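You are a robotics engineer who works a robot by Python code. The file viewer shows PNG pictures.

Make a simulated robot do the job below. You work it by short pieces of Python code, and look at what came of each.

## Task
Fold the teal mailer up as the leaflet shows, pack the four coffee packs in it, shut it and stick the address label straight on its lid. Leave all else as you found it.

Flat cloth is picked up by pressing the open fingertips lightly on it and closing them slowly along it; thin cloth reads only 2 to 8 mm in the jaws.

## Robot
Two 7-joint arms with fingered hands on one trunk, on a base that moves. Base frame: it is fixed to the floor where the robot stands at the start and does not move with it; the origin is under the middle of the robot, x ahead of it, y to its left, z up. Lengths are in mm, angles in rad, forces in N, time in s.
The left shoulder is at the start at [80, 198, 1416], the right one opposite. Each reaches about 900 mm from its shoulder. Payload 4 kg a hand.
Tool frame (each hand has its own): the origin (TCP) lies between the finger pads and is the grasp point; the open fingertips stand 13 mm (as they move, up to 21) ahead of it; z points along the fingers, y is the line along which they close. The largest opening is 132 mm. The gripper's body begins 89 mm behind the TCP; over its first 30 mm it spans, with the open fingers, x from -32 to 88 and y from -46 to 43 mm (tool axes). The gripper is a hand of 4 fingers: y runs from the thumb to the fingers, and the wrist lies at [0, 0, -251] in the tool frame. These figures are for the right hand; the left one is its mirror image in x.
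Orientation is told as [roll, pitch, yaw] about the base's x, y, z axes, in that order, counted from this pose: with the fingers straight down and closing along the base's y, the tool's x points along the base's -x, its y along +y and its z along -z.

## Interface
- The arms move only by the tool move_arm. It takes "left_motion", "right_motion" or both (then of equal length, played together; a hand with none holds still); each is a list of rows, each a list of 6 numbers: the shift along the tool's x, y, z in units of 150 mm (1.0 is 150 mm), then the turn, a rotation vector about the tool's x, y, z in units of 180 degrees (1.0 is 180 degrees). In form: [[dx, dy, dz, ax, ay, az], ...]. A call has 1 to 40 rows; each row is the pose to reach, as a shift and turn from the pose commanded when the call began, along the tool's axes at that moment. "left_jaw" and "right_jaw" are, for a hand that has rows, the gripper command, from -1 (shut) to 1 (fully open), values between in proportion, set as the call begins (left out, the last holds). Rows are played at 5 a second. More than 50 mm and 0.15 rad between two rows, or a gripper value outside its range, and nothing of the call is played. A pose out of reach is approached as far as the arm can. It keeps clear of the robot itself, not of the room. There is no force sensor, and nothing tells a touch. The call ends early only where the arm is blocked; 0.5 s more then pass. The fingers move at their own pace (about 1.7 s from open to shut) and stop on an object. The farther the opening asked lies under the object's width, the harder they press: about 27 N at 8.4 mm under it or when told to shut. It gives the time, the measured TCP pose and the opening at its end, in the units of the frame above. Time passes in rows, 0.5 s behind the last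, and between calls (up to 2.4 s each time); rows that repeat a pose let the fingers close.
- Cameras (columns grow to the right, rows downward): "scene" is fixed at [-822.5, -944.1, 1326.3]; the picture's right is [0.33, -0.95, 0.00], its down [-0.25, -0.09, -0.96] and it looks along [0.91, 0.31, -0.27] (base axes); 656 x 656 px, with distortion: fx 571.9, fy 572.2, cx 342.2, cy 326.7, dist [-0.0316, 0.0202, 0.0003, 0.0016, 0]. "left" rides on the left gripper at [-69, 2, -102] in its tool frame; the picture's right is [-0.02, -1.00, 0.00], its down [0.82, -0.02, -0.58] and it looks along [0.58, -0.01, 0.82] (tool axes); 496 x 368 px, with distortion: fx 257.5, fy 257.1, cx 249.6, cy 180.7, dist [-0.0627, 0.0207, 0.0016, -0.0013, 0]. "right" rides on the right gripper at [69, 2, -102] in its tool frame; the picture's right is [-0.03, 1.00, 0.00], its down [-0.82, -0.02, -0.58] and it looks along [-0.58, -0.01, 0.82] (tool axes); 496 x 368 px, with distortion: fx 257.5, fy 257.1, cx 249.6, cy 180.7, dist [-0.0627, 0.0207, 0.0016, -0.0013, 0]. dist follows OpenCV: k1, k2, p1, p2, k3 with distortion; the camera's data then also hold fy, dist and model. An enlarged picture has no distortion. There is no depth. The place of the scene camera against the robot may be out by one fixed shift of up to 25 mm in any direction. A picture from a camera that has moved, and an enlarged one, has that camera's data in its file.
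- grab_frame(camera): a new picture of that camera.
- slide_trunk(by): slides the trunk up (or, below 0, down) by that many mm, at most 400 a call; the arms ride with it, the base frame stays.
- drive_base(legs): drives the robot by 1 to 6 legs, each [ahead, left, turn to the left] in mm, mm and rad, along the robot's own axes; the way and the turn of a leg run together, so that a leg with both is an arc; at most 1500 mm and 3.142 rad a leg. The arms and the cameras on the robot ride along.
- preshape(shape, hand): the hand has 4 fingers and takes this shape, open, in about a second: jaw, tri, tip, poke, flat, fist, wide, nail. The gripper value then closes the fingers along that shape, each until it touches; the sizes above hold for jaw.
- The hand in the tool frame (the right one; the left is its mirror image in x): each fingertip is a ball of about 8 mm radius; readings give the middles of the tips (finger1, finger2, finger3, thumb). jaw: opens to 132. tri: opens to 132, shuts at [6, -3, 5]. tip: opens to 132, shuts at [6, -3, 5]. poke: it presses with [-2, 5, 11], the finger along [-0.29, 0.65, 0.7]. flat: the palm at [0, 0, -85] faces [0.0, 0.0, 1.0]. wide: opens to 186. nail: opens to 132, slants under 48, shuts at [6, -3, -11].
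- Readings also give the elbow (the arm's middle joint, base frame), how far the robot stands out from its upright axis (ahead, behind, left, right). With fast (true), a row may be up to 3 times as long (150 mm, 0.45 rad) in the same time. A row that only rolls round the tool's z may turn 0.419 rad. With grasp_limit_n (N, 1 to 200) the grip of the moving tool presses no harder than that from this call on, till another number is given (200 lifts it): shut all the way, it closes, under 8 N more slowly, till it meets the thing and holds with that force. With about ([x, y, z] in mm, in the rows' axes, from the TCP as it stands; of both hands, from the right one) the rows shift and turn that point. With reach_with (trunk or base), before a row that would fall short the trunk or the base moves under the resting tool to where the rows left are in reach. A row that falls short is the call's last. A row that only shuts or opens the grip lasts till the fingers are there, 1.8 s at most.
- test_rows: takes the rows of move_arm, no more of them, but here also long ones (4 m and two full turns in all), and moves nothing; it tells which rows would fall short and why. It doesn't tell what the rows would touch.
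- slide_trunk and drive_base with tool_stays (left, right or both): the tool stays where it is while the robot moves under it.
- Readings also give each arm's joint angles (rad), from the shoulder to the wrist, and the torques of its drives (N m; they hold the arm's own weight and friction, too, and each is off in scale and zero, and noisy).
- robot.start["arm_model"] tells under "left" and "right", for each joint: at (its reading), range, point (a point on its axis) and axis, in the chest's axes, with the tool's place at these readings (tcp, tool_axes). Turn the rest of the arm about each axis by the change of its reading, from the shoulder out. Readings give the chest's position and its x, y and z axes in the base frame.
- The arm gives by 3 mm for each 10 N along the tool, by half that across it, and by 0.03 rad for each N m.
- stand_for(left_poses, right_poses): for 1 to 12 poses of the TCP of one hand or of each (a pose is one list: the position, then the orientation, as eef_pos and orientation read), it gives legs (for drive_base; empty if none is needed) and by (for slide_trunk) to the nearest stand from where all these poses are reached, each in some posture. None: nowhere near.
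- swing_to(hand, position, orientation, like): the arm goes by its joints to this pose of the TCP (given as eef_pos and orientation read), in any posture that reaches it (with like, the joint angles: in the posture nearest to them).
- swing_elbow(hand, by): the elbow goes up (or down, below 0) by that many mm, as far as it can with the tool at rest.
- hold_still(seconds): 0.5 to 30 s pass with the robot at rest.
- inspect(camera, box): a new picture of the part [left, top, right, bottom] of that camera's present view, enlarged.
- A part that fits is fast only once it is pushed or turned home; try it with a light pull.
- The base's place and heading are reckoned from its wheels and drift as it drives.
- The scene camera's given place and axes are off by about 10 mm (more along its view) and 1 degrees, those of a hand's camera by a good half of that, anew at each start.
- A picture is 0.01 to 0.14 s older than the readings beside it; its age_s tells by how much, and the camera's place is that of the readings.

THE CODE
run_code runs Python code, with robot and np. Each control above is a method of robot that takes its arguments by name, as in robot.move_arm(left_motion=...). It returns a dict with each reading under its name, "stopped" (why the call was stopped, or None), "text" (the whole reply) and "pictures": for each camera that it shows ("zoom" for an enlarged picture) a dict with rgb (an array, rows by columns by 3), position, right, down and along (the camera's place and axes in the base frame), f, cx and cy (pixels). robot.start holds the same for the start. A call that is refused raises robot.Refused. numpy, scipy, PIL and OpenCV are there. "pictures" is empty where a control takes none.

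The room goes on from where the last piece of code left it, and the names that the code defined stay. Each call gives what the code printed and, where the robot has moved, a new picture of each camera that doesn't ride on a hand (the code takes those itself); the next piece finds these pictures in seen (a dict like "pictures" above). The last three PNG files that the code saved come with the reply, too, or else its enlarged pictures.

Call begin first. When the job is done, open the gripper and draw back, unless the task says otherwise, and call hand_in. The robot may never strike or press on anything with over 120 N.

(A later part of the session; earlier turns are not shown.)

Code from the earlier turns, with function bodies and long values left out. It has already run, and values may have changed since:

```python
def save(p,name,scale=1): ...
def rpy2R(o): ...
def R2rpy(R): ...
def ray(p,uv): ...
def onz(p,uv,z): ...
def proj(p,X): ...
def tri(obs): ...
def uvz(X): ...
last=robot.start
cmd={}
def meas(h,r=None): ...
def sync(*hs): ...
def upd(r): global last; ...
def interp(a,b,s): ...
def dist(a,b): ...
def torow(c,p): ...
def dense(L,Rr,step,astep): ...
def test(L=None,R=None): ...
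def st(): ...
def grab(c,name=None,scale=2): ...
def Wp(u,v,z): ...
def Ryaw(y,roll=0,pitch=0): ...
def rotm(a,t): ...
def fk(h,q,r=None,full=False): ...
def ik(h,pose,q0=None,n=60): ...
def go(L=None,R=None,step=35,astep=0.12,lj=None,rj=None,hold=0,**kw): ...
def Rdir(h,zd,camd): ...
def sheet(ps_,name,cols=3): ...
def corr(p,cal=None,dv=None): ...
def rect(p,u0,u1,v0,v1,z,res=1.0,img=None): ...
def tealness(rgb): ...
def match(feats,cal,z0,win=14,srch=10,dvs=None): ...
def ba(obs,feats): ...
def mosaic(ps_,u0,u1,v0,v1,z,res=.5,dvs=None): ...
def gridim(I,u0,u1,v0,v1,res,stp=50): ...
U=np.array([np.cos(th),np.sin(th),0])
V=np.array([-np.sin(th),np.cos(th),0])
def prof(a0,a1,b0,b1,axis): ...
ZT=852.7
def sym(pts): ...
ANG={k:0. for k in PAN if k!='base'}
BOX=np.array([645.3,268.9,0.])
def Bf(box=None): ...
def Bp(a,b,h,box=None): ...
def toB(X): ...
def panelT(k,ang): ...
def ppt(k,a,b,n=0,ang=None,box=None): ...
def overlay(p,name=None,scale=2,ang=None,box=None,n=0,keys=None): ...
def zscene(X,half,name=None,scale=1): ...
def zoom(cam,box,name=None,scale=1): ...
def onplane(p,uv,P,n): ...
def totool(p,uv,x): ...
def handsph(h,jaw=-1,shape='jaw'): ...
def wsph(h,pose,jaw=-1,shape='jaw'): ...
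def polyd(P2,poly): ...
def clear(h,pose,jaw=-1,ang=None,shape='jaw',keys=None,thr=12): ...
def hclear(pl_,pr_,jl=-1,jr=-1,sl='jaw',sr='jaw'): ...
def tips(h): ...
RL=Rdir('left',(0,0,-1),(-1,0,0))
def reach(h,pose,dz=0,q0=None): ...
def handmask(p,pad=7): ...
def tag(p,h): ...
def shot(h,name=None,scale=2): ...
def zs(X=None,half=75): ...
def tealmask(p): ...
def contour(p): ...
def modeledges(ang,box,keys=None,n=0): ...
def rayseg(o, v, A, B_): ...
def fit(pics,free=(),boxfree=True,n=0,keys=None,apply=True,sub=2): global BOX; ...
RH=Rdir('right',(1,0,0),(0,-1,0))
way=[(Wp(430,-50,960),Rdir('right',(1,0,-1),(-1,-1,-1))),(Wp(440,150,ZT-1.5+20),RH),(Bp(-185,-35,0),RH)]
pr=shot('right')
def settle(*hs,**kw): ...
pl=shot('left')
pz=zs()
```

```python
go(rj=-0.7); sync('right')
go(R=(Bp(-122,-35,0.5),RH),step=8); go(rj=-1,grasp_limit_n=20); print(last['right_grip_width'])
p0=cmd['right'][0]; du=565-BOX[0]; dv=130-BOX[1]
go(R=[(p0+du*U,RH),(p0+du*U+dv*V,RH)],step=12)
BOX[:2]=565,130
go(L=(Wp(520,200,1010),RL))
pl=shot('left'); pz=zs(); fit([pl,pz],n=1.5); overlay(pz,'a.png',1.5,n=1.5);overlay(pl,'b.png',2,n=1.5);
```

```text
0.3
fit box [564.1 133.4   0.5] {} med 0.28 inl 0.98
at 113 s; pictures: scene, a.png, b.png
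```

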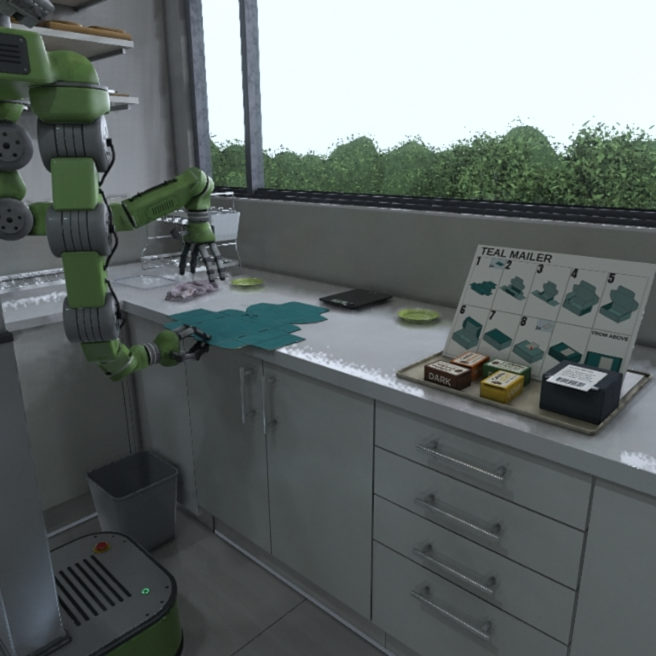

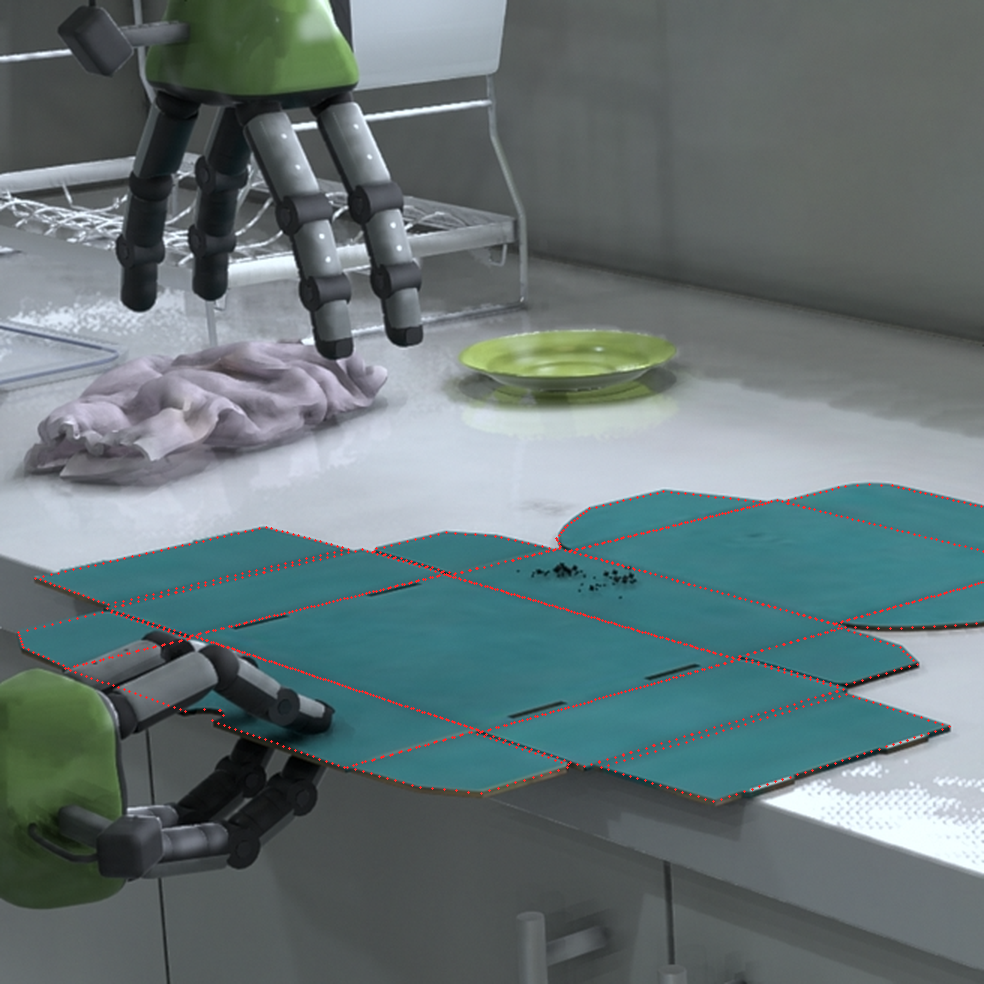

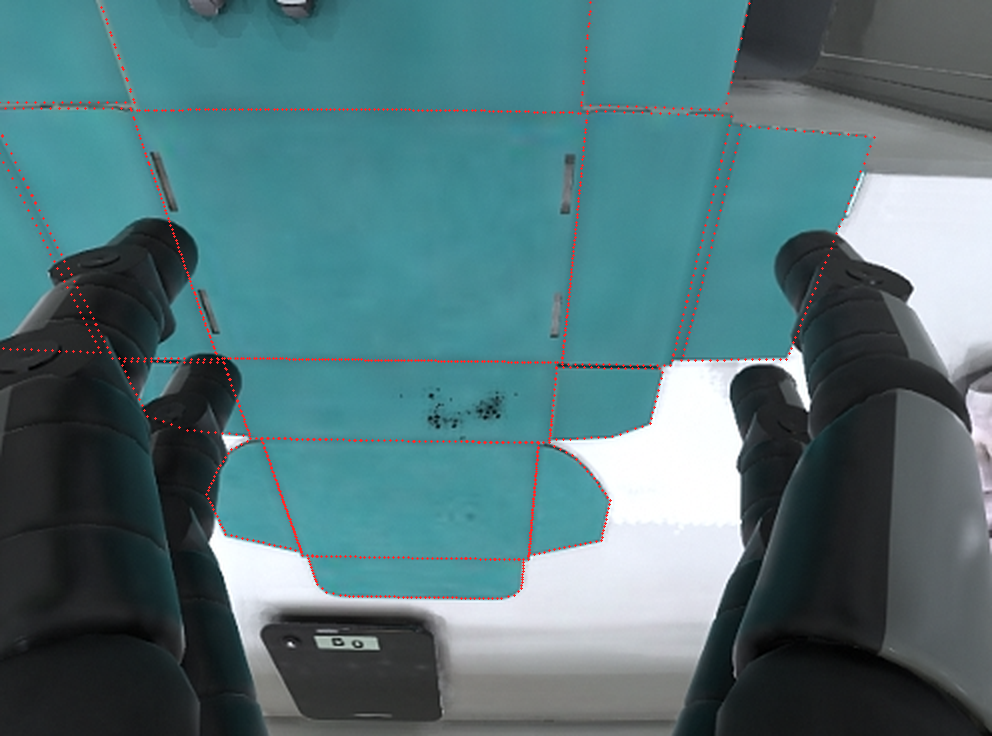

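```python
pc=zoom('left',[190,178,272,240],'a.png',2)
pz=zs(Bp(110,40,0),40); save(pz,'b.png',1.5)
print(toB(onz(corr(pc),[[100,100],[400,300]],ZT)))
```

```text
[[ 95.3  13.2   1.5]
 [155.5  80.5   1.5]]
at 113 s; pictures: a.png, b.png
```

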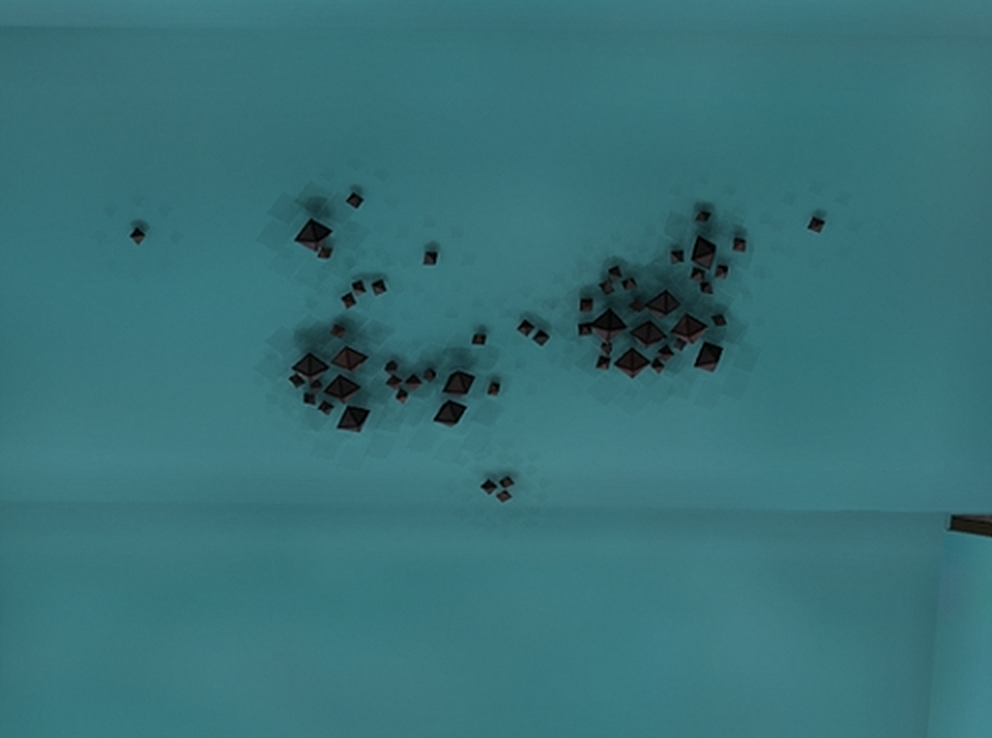

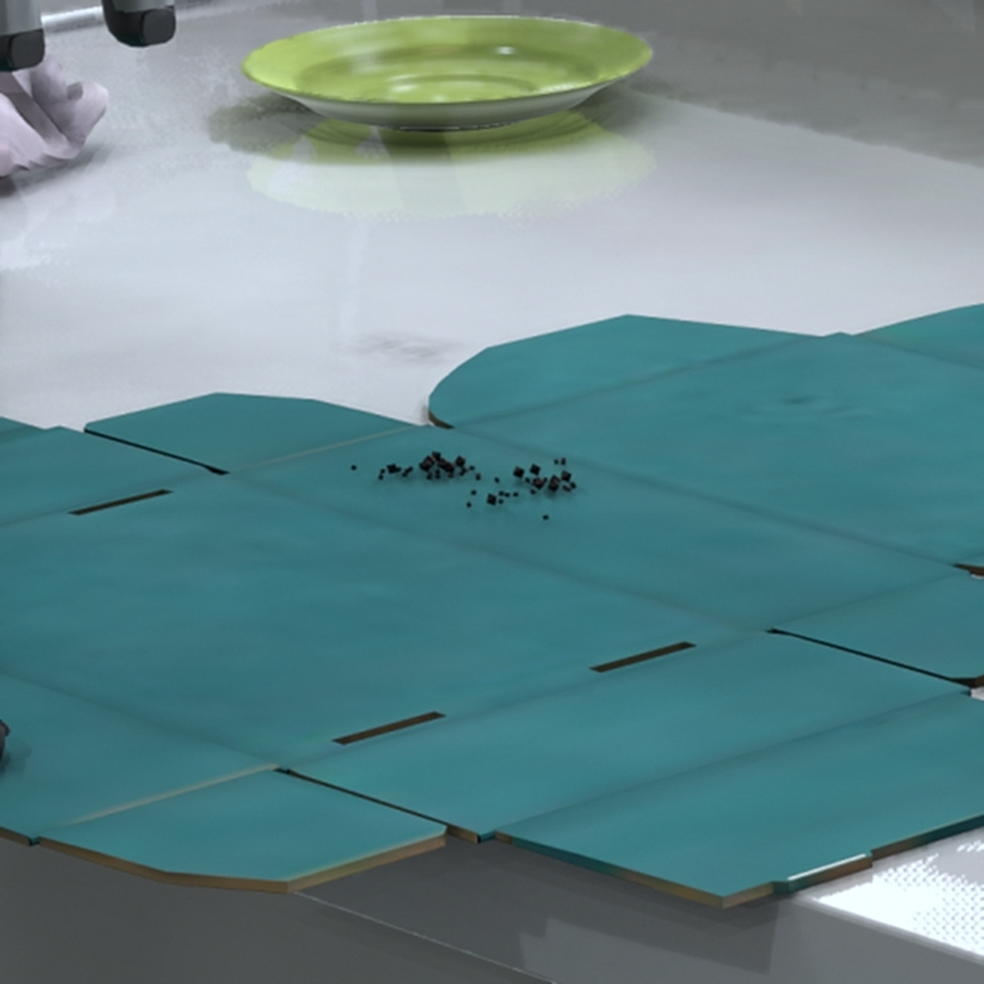

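```python
upd(robot.preshape(shape='nail',hand='left')); sync('left')
RS=Rdir('left',(0,0,-1),(0,1,0))
w=[(Bp(30,20,110),Rdir('left',(0,0,-1),(-1,1,0))),(Bp(118,-30,30),RS)]
print(test(L=w+[(Bp(118,190,0),RS)]))
go(L=w,lj=-1); go(L=(Bp(118,-30,8),RS)); settle('left'); print(toB(tips('left')),last['left_fingertips'])
for h_ in (2,0,-1,-2):
    go(L=(Bp(118,-30,h_),RS),hold=1); print(h_,toB(meas('left')[0]),toB(tips('left'))[:,2])
pz=zs(Bp(110,0,20),35); save(pz,'b.png',1.5)
```

```text
left hand would fall short: row 2, 3 (row 2: the arm is stretched; short by 32.0 mm and 0.192 rad; the last pose is in reach with the trunk moved by -50.0 mm; with reach_with the robot looks for a place from which the rows are in reach)
left fingertips at the last pose, as now bent (base frame): [[692.0, 83.0, 847.0], [678.0, 50.0, 847.0], [815.0, -7.0, 847.0], [829.0, 27.0, 847.0]]
NOTE ['left hand out of reach, approached as far as the arm can: row 13 (row 13: the arm is stretched; short by 13.0 mm and 0.07 rad)']
ENDED EARLY {'left': [31.557, 0.187]}
Traceback (most recent call last):
  File "code28", line 6, in <module>
    go(L=w,lj=-1); go(L=(Bp(118,-30,8),RS)); settle('left'); print(toB(tips('left')),last['left_fingertips'])
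    ~~^^^^^^^^^^^
  File "code8", line 49, in go
    print('ENDED EARLY',{h:np.round(dist(cmd[h],meas(h)),3).tolist() for h in out}); sync(*out.keys()); raise RuntimeError('move ended early')
                                                                                                        ^^^^^^^^^^^^^^^^^^^^^^^^^^^^^^^^^^^^^^
RuntimeError: move ended early
at 118 s; pictures: scene
```

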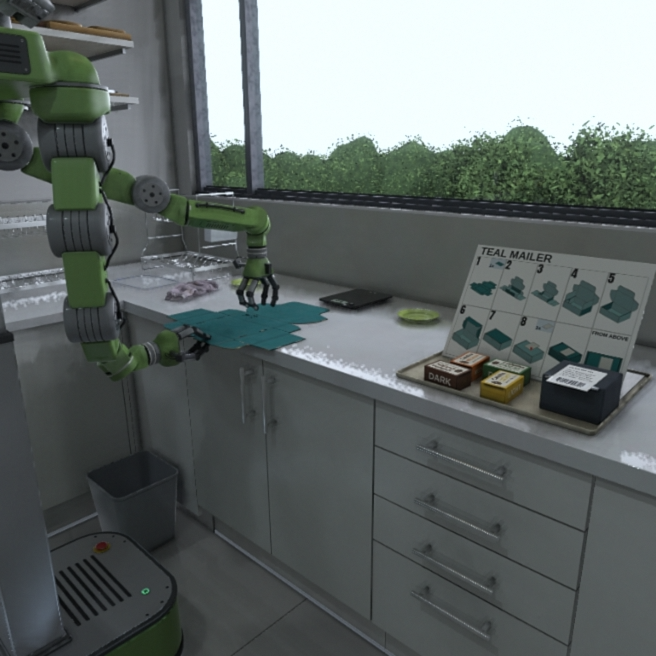

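```python
_go=go
def go(L=None,R=None,pre=True,**kw):
    if pre and (L is not None or R is not None):
        a={h:([w] if isinstance(w,tuple) else list(w)) for h,w in (('L',L),('R',R)) if w is not None}
        n=max(len(w) for w in a.values()); a={h:w+[w[-1]]*(n-len(w)) for h,w in a.items()}
        if n<=40:
            t=test(**a)
            if 'every row is in reach' not in t: raise RuntimeError('PRETEST '+' | '.join(l for l in t.split('\n') if 'fingertips' not in l))
    return _go(L=L,R=R,**kw)
upd(robot.slide_trunk(by=-60,tool_stays='both')); st(); sync()
RS=Rdir('left',(0.2,0,-1),(0,1,0))
go(L=(Bp(118,-30,30),RS),lj=-1); go(L=(Bp(118,-30,10),RS)); settle('left'); print(toB(tips('left')),last['left_fingertips'])
for h_ in (4,2,1,0,-1):
    go(L=(Bp(118,-30,h_),RS),hold=1); print(h_,toB(meas('left')[0]),toB(tips('left'))[:,2])
pz=zs(Bp(110,0,20),35); save(pz,'b.png',1.5)
```

```text
left uvz [662.5 115.8 901.7] err [ 1.4 -1.2  0.8] aerr 0.001 grip 0.2 q [-0.34, 0.99, 0.03, 0.65, 0.69, -2.05, -1.91]
right uvz [441.7  96.6 851.8] err [-0.8 -0.1  0.1] aerr 0.006 grip 0.0 q [-1.0, -0.45, 0.2, 1.49, 1.03, 1.2, 1.64]
t 121.0 base [49.9, 120.2, -0.411] chest [54.5, 118.5, 1307.4]
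[[111.9 -11.5  22. ]
 [110.8 -46.5  19.8]
 [120.3 -47.9  22.5]
 [121.2  -9.7  22.9]] [[-17.5, 3.8, -12.9], [17.5, 5.0, -11.0], [18.8, -4.9, -11.8], [-19.4, -5.5, -12.0]]
4 [117.9 -27.9   4.5] [16.5 14.3 17.  17.4]
2 [116.7 -28.    3.8] [15.8 13.6 16.3 16.7]
1 [117.6 -29.    2.5] [14.5 12.3 15.  15.4]
0 [118.  -29.7   2.1] [14.1 11.9 14.6 15. ]
-1 [118.  -29.1   1.6] [13.6 11.4 14.1 14.5]
at 127 s; pictures: scene, b.png
```

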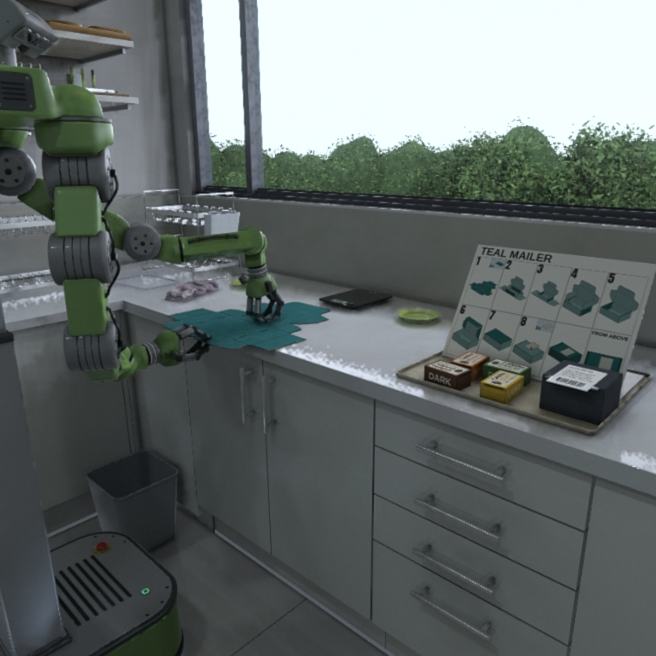

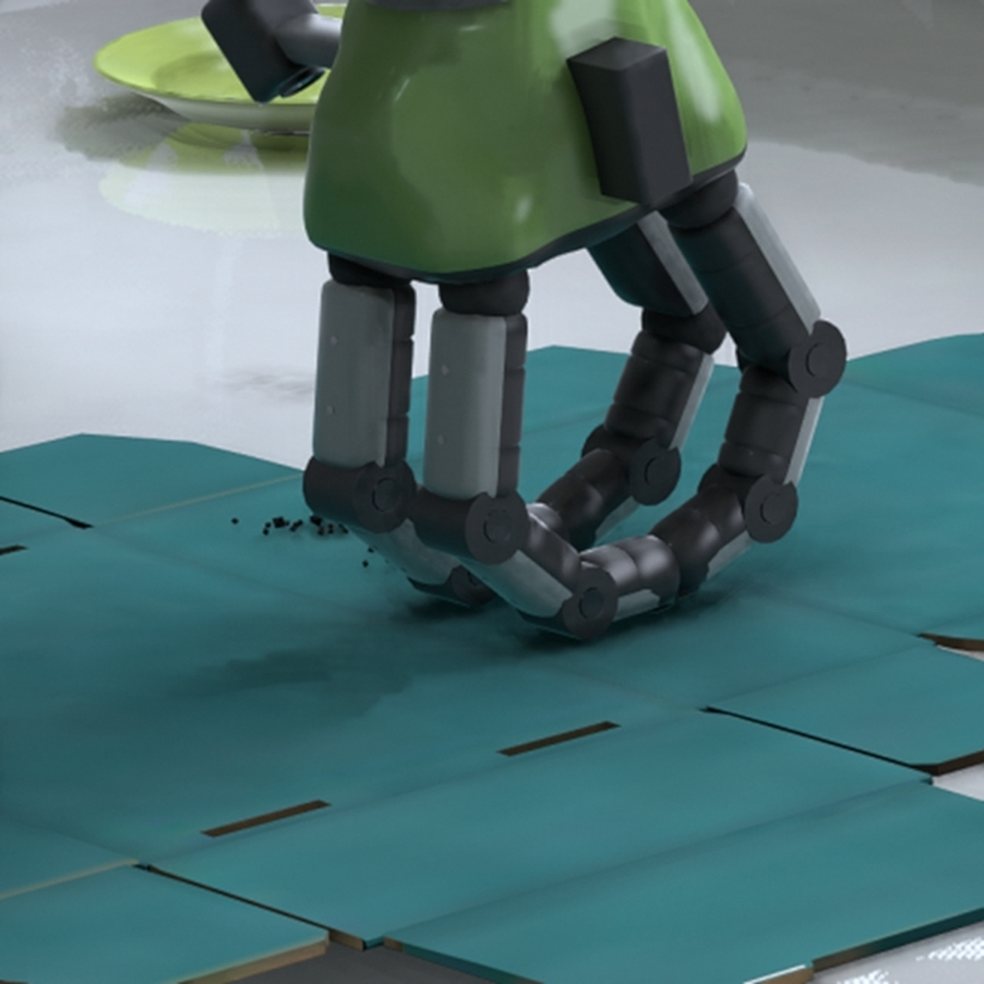

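```python
go(L=[(Bp(134,-30,4),RS),(Bp(134,-25,0.5),RS)],step=10)
go(L=(Bp(134,185,0.5),RS),step=10)
go(L=[(Bp(134,185,40),RS),(Bp(100,160,120),RS)],lj=-0.4)
pz=zs(Bp(110,90,20),40); save(pz,'b.png',1.5); pl=shot('left','a.png')
```

```text
at 134 s; pictures: scene, b.png, a.png
```

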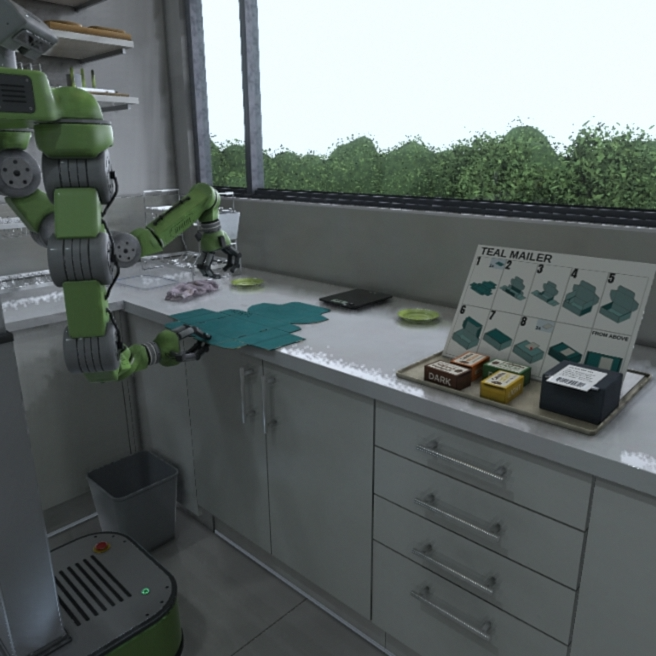

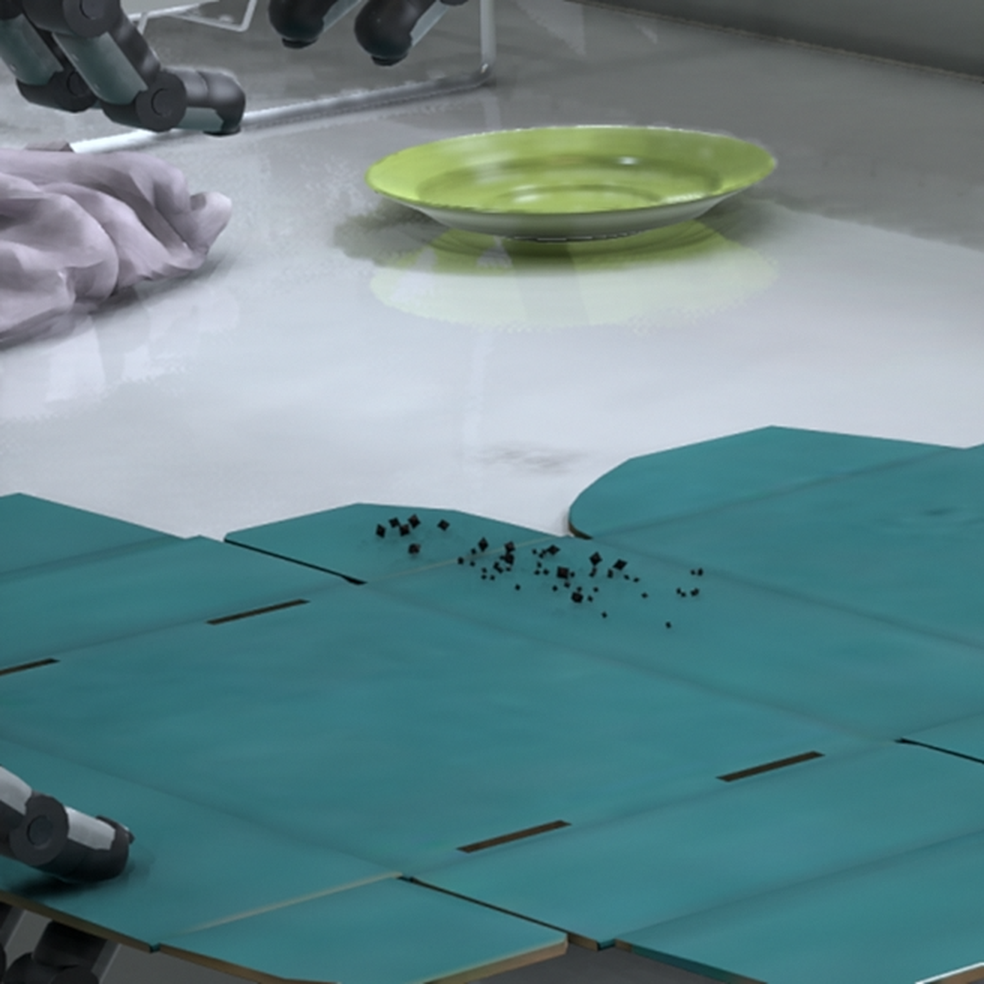

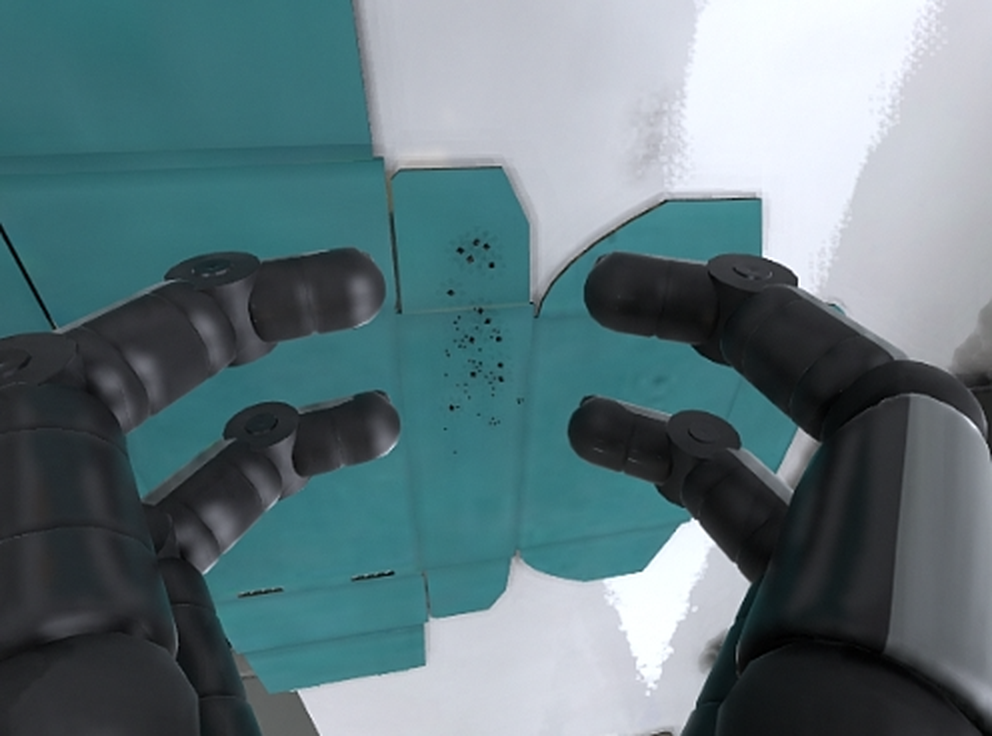

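```python
def sweep(a,b0=-15,b1=195,h_=-1.0,step=14):
    go(L=[(Bp(a,b0,14),RS),(Bp(a,b0,3),RS)],lj=-1,step=40)
    go(L=[(Bp(a,b0,h_),RS),(Bp(a,b1,h_),RS),(Bp(a,b1,14),RS)],step=step)
go(L=(Bp(134,100,40),RS),lj=-1,hold=3)
for a_ in (120,146,132,126,138,130): sweep(a_)
go(L=[(Bp(134,185,40),RS),(Bp(100,160,120),RS)],lj=-0.2)
pl=shot('left','a.png')
```

```text
at 173 s; pictures: scene, a.png
```

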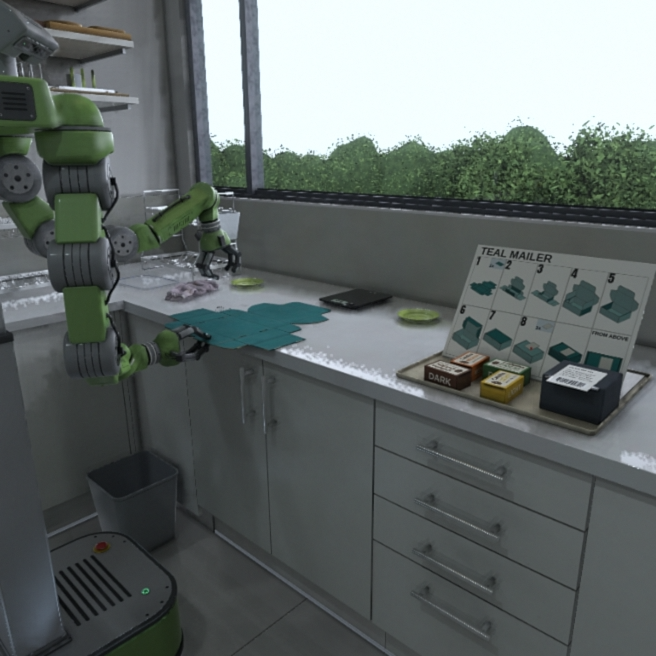

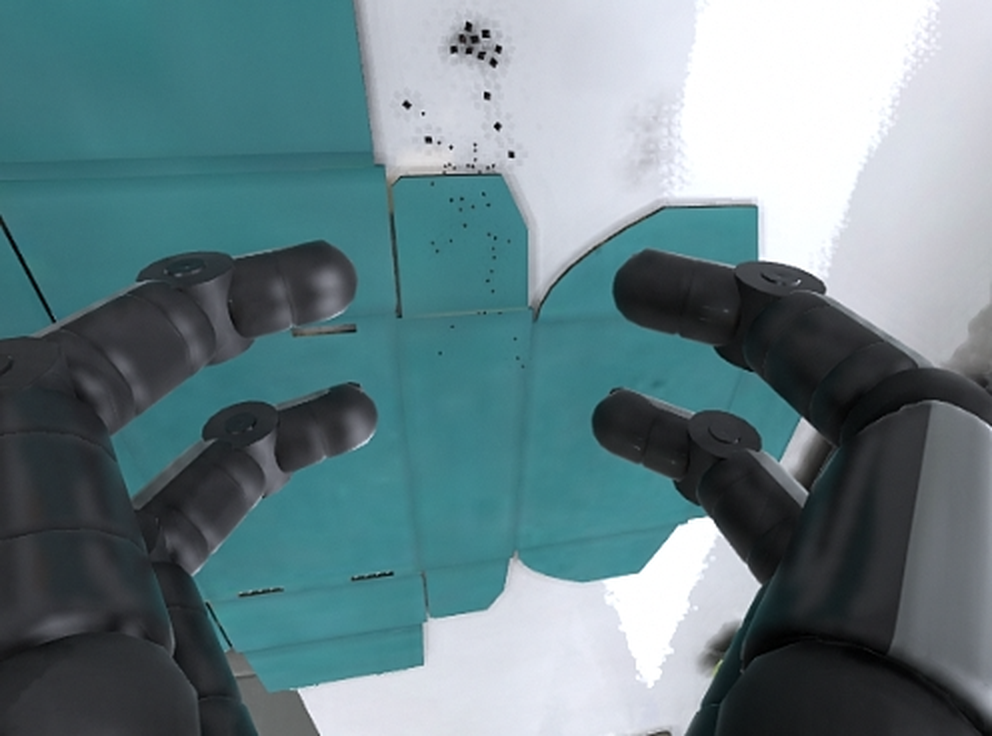

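```python
go(L=(Bp(134,100,40),RS),lj=-1,hold=3)
for a_,b0 in ((152,40),(114,50),(146,45),(122,60),(136,70),(128,85),(142,90),(118,100),(132,110)): sweep(a_,b0,185,-1.5,12)
go(L=[(Bp(134,185,40),RS),(Bp(100,160,120),RS)],lj=-0.2)
pl=shot('left','a.png')
```

```text
at 219 s; pictures: scene, a.png
```

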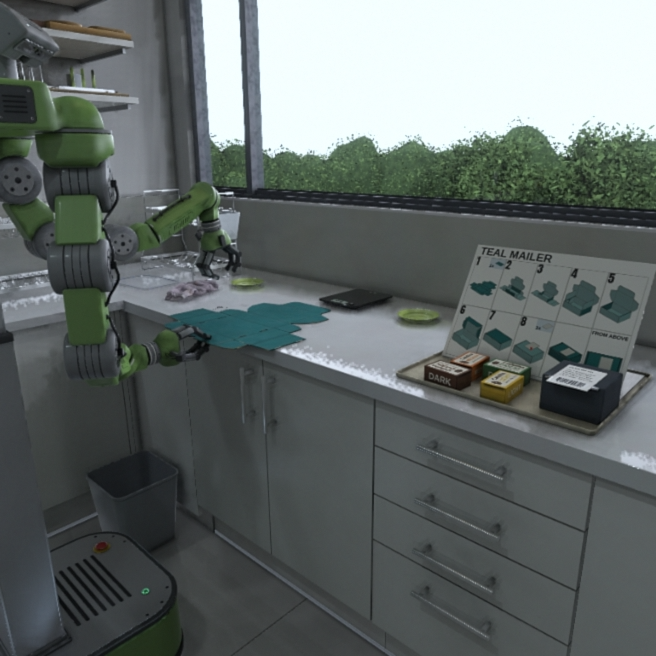

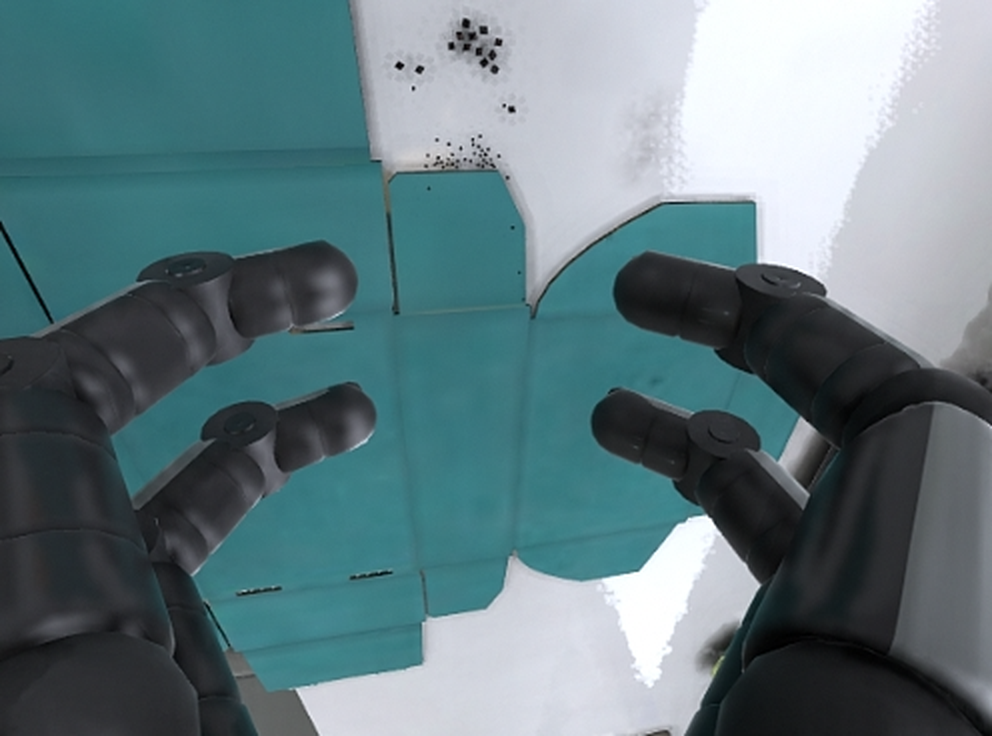

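```python
go(L=(Bp(134,100,40),RS),lj=-1,hold=3)
for a_,b0 in ((150,90),(144,110),(114,130)): sweep(a_,b0,180,-1.5,12)
go(L=[(Bp(134,185,40),RS),(Bp(60,100,130),Rdir('left',(0.1,0,-1),(-1,1,0)))])
upd(robot.preshape(shape='jaw',hand='left')); sync('left')
go(L=(Bp(-10,30,130),RL),lj=1)
pl=shot('left'); pz=zs(); fit([pl,pz],n=1.5); overlay(pl,'a.png',2,n=1.5); st(); print(toB(tips('right')))
```

```text
fit box [566.  131.5  -0. ] {} med 0.34 inl 0.98
left uvz [555.3 161.1 980.8] err [ 1.5 -2.2 -0.4] aerr 0.007 grip 131.6 q [-0.32, 0.19, 1.43, 0.3, 0.97, -2.48, -0.26]
right uvz [441.7  97.2 851.2] err [-0.   0.6 -0.6] aerr 0.004 grip 0.0 q [-1.0, -0.52, 0.3, 1.53, 1.06, 1.18, 1.57]
t 236.3 base [49.9, 120.2, -0.411] chest [53.4, 118.3, 1285.4]
[[-118.9  -52.    -5.9]
 [-119.6  -16.2   -5.8]
 [-120.   -16.5    7.9]
 [-120.7  -52.7    6.9]]
at 236 s; pictures: scene, a.png
```

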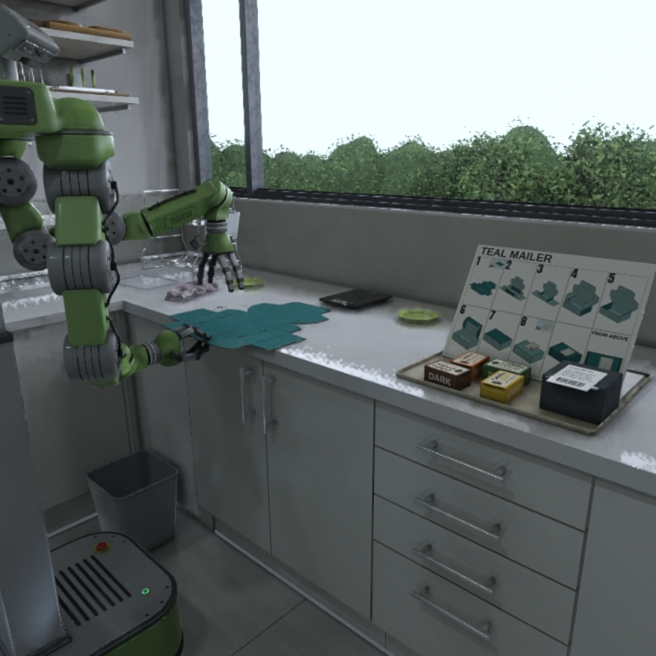

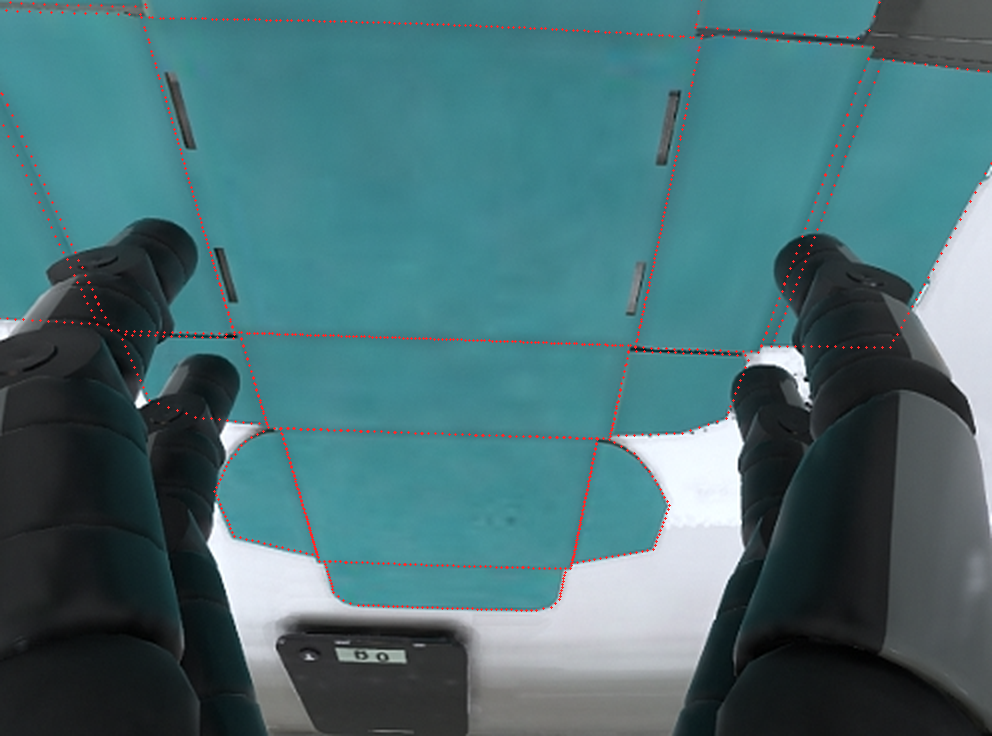

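```python
def about(pose,P,axis,deg):
    Rm=rotm(axis,np.radians(deg)); return P+Rm@(pose[0]-P),Rm@pose[1]
go(L=[(Bp(106,0,60),RL),(Bp(106,0,22),RL)],step=25); settle('left'); go(L=(Bp(106,0,9),RL),step=5,hold=1); st()
pR0=cmd['right']; Hb=Bp(71.5,0,0); bx=Bf()[1][:,1]
way=[about(pR0,Hb,bx,d) for d in range(5,56,5)]
print([hclear(cmd['left'],w,1,-1) for w in way])
go(R=way[:6],step=10); pz=zs(); save(pz,'a.png',1.3); st()
```

```text
left uvz [673.6 129.6 863.9] err [ 1.6 -1.8  3.7] aerr 0.006 grip 131.1 q [-0.31, 1.06, 0.15, 0.28, 0.55, -1.78, -0.7]
right uvz [441.8  97.4 851.3] err [ 0.1  0.8 -0.5] aerr 0.004 grip 0.0 q [-1.0, -0.52, 0.3, 1.53, 1.06, 1.18, 1.57]
t 240.6 base [49.9, 120.2, -0.411] chest [54.1, 120.3, 1284.3]
[153.6, 142.7, 131.7, 120.7, 109.7, 98.7, 88.0, 77.6, 67.5, 58.2, 49.9]
left uvz [674.4 130.7 865. ] err [ 2.4 -0.8  4.8] aerr 0.007 grip 130.7 q [-0.31, 1.06, 0.15, 0.27, 0.56, -1.79, -0.7]
right uvz [467.4  97.  948.9] err [-0.8  0.4 -0.7] aerr 0.003 grip 0.0 q [-0.78, -0.73, 0.83, 1.85, 2.03, 1.38, 0.4]
t 243.5 base [49.9, 120.2, -0.413] chest [54.0, 120.2, 1284.2]
at 243 s; pictures: scene, a.png
```

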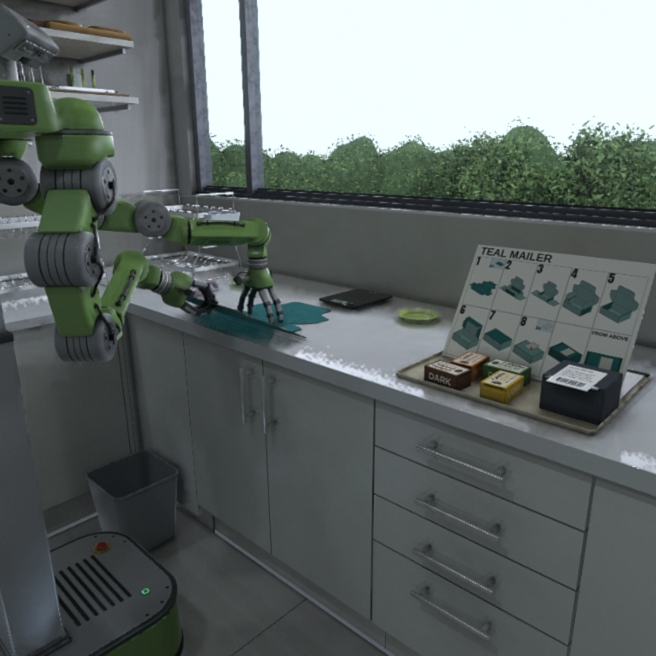

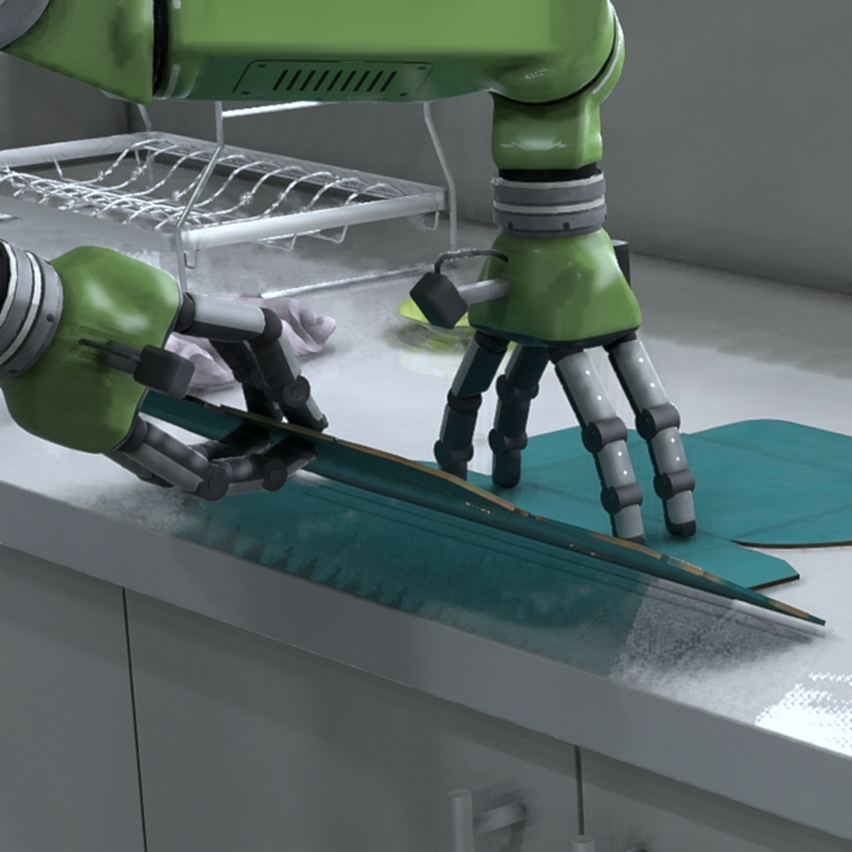

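```python
way=[about(pR0,Hb,bx,d) for d in range(5,61,5)]
go(R=way[6:],step=10,hold=2); pz=zs(); save(pz,'a.png',1.3); st()
go(L=[(Bp(112,0,45),RL),(Bp(125,120,130),RL),(Bp(60,300,150),Rdir('left',(0,-.3,-1),(0,1,0)))],step=25)
pz=zs(); save(pz,'b.png',1.3)
go(R=way[-2::-1]+[pR0],step=15,hold=2); pz=zs(Bp(60,0,70),85); save(pz,'c.png',1.3); st()
```

```text
left uvz [673.9 129.6 864.6] err [ 1.9 -1.8  4.4] aerr 0.009 grip 130.6 q [-0.31, 1.06, 0.16, 0.28, 0.55, -1.79, -0.7]
right uvz [ 540.8   98.2 1021.7] err [0.7 1.6 0.7] aerr 0.009 grip 0.0 q [-0.48, -0.29, 1.34, 1.22, 2.11, 2.24, -0.43]
t 246.5 base [49.9, 120.2, -0.411] chest [54.6, 120.1, 1284.2]
left uvz [ 627.1  431.8 1001.8] err [1.  0.3 0.6] aerr 0.006 grip 131.4 q [0.33, 0.61, 0.89, 0.42, 1.39, -2.63, -2.26]
right uvz [442.6  96.7 853. ] err [0.9 0.2 1.2] aerr 0.006 grip 0.0 q [-1.0, -0.51, 0.27, 1.54, 1.07, 1.19, 1.57]
t 257.3 base [49.9, 120.2, -0.411] chest [54.4, 119.2, 1287.7]
at 257 s; pictures: scene, a.png, b.png, c.png
```

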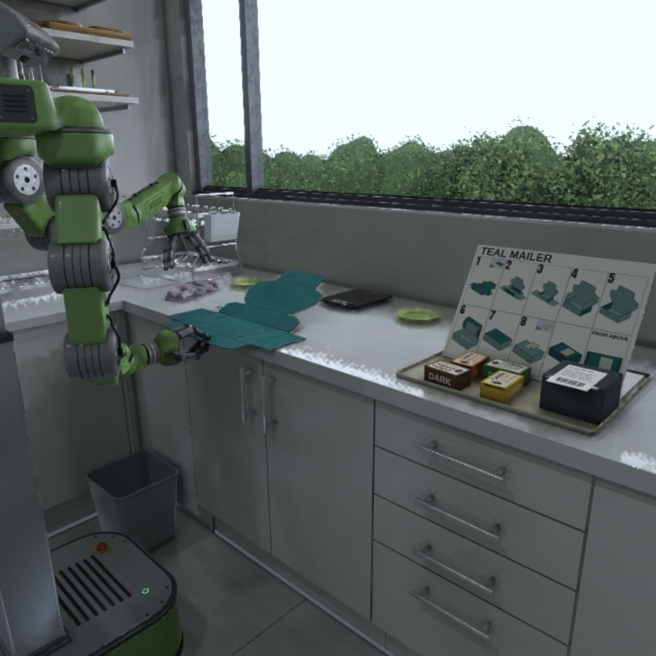

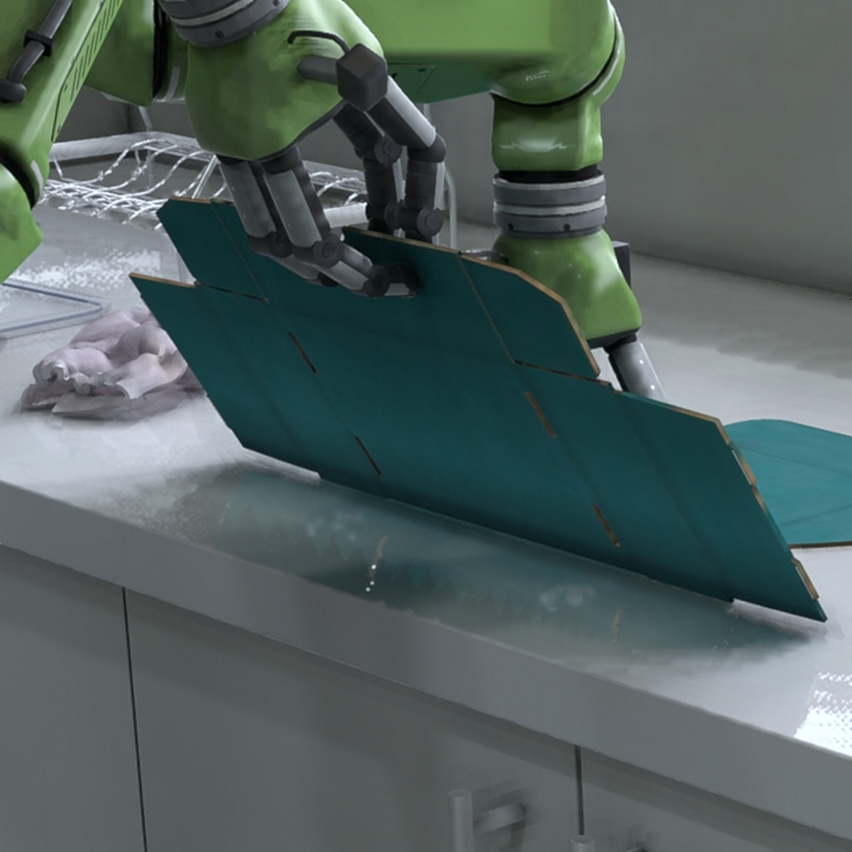

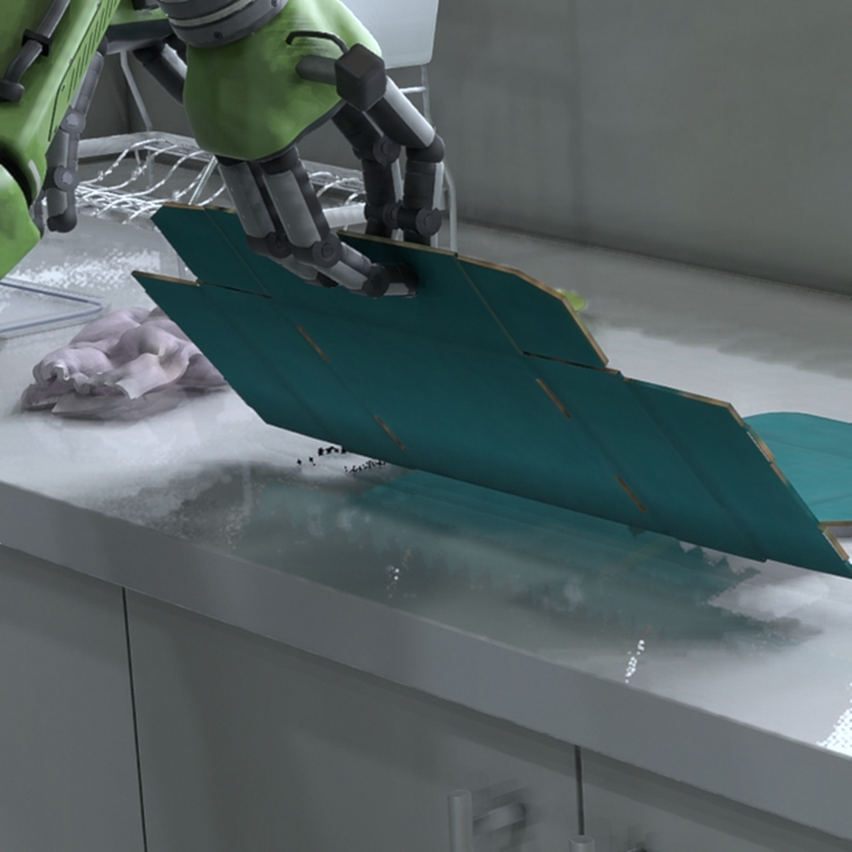

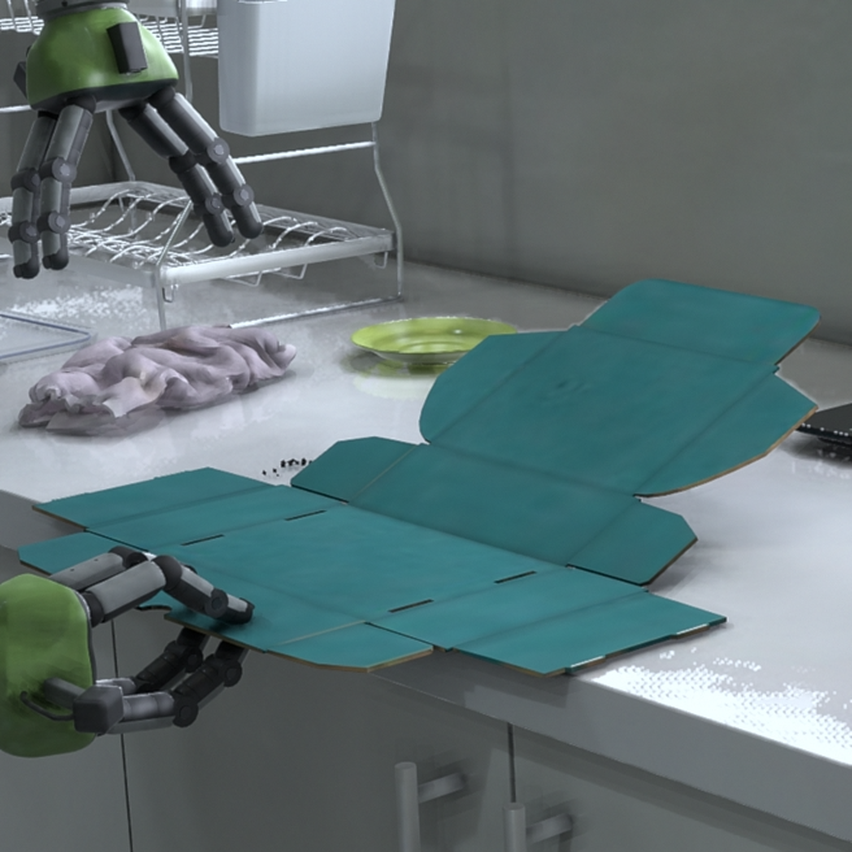

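```python
pl=shot('left'); ANG['B']=30; fit([pl,pz],free=('B','lid'),n=1); overlay(pz,'a.png',1.3,n=1); overlay(pl,'b.png',2,n=1);
```

```text
fit box [567.7 132.3   0.2] {'B': 27.4, 'lid': -2.5} med 0.60 inl 0.92
at 257 s; pictures: a.png, b.png
```

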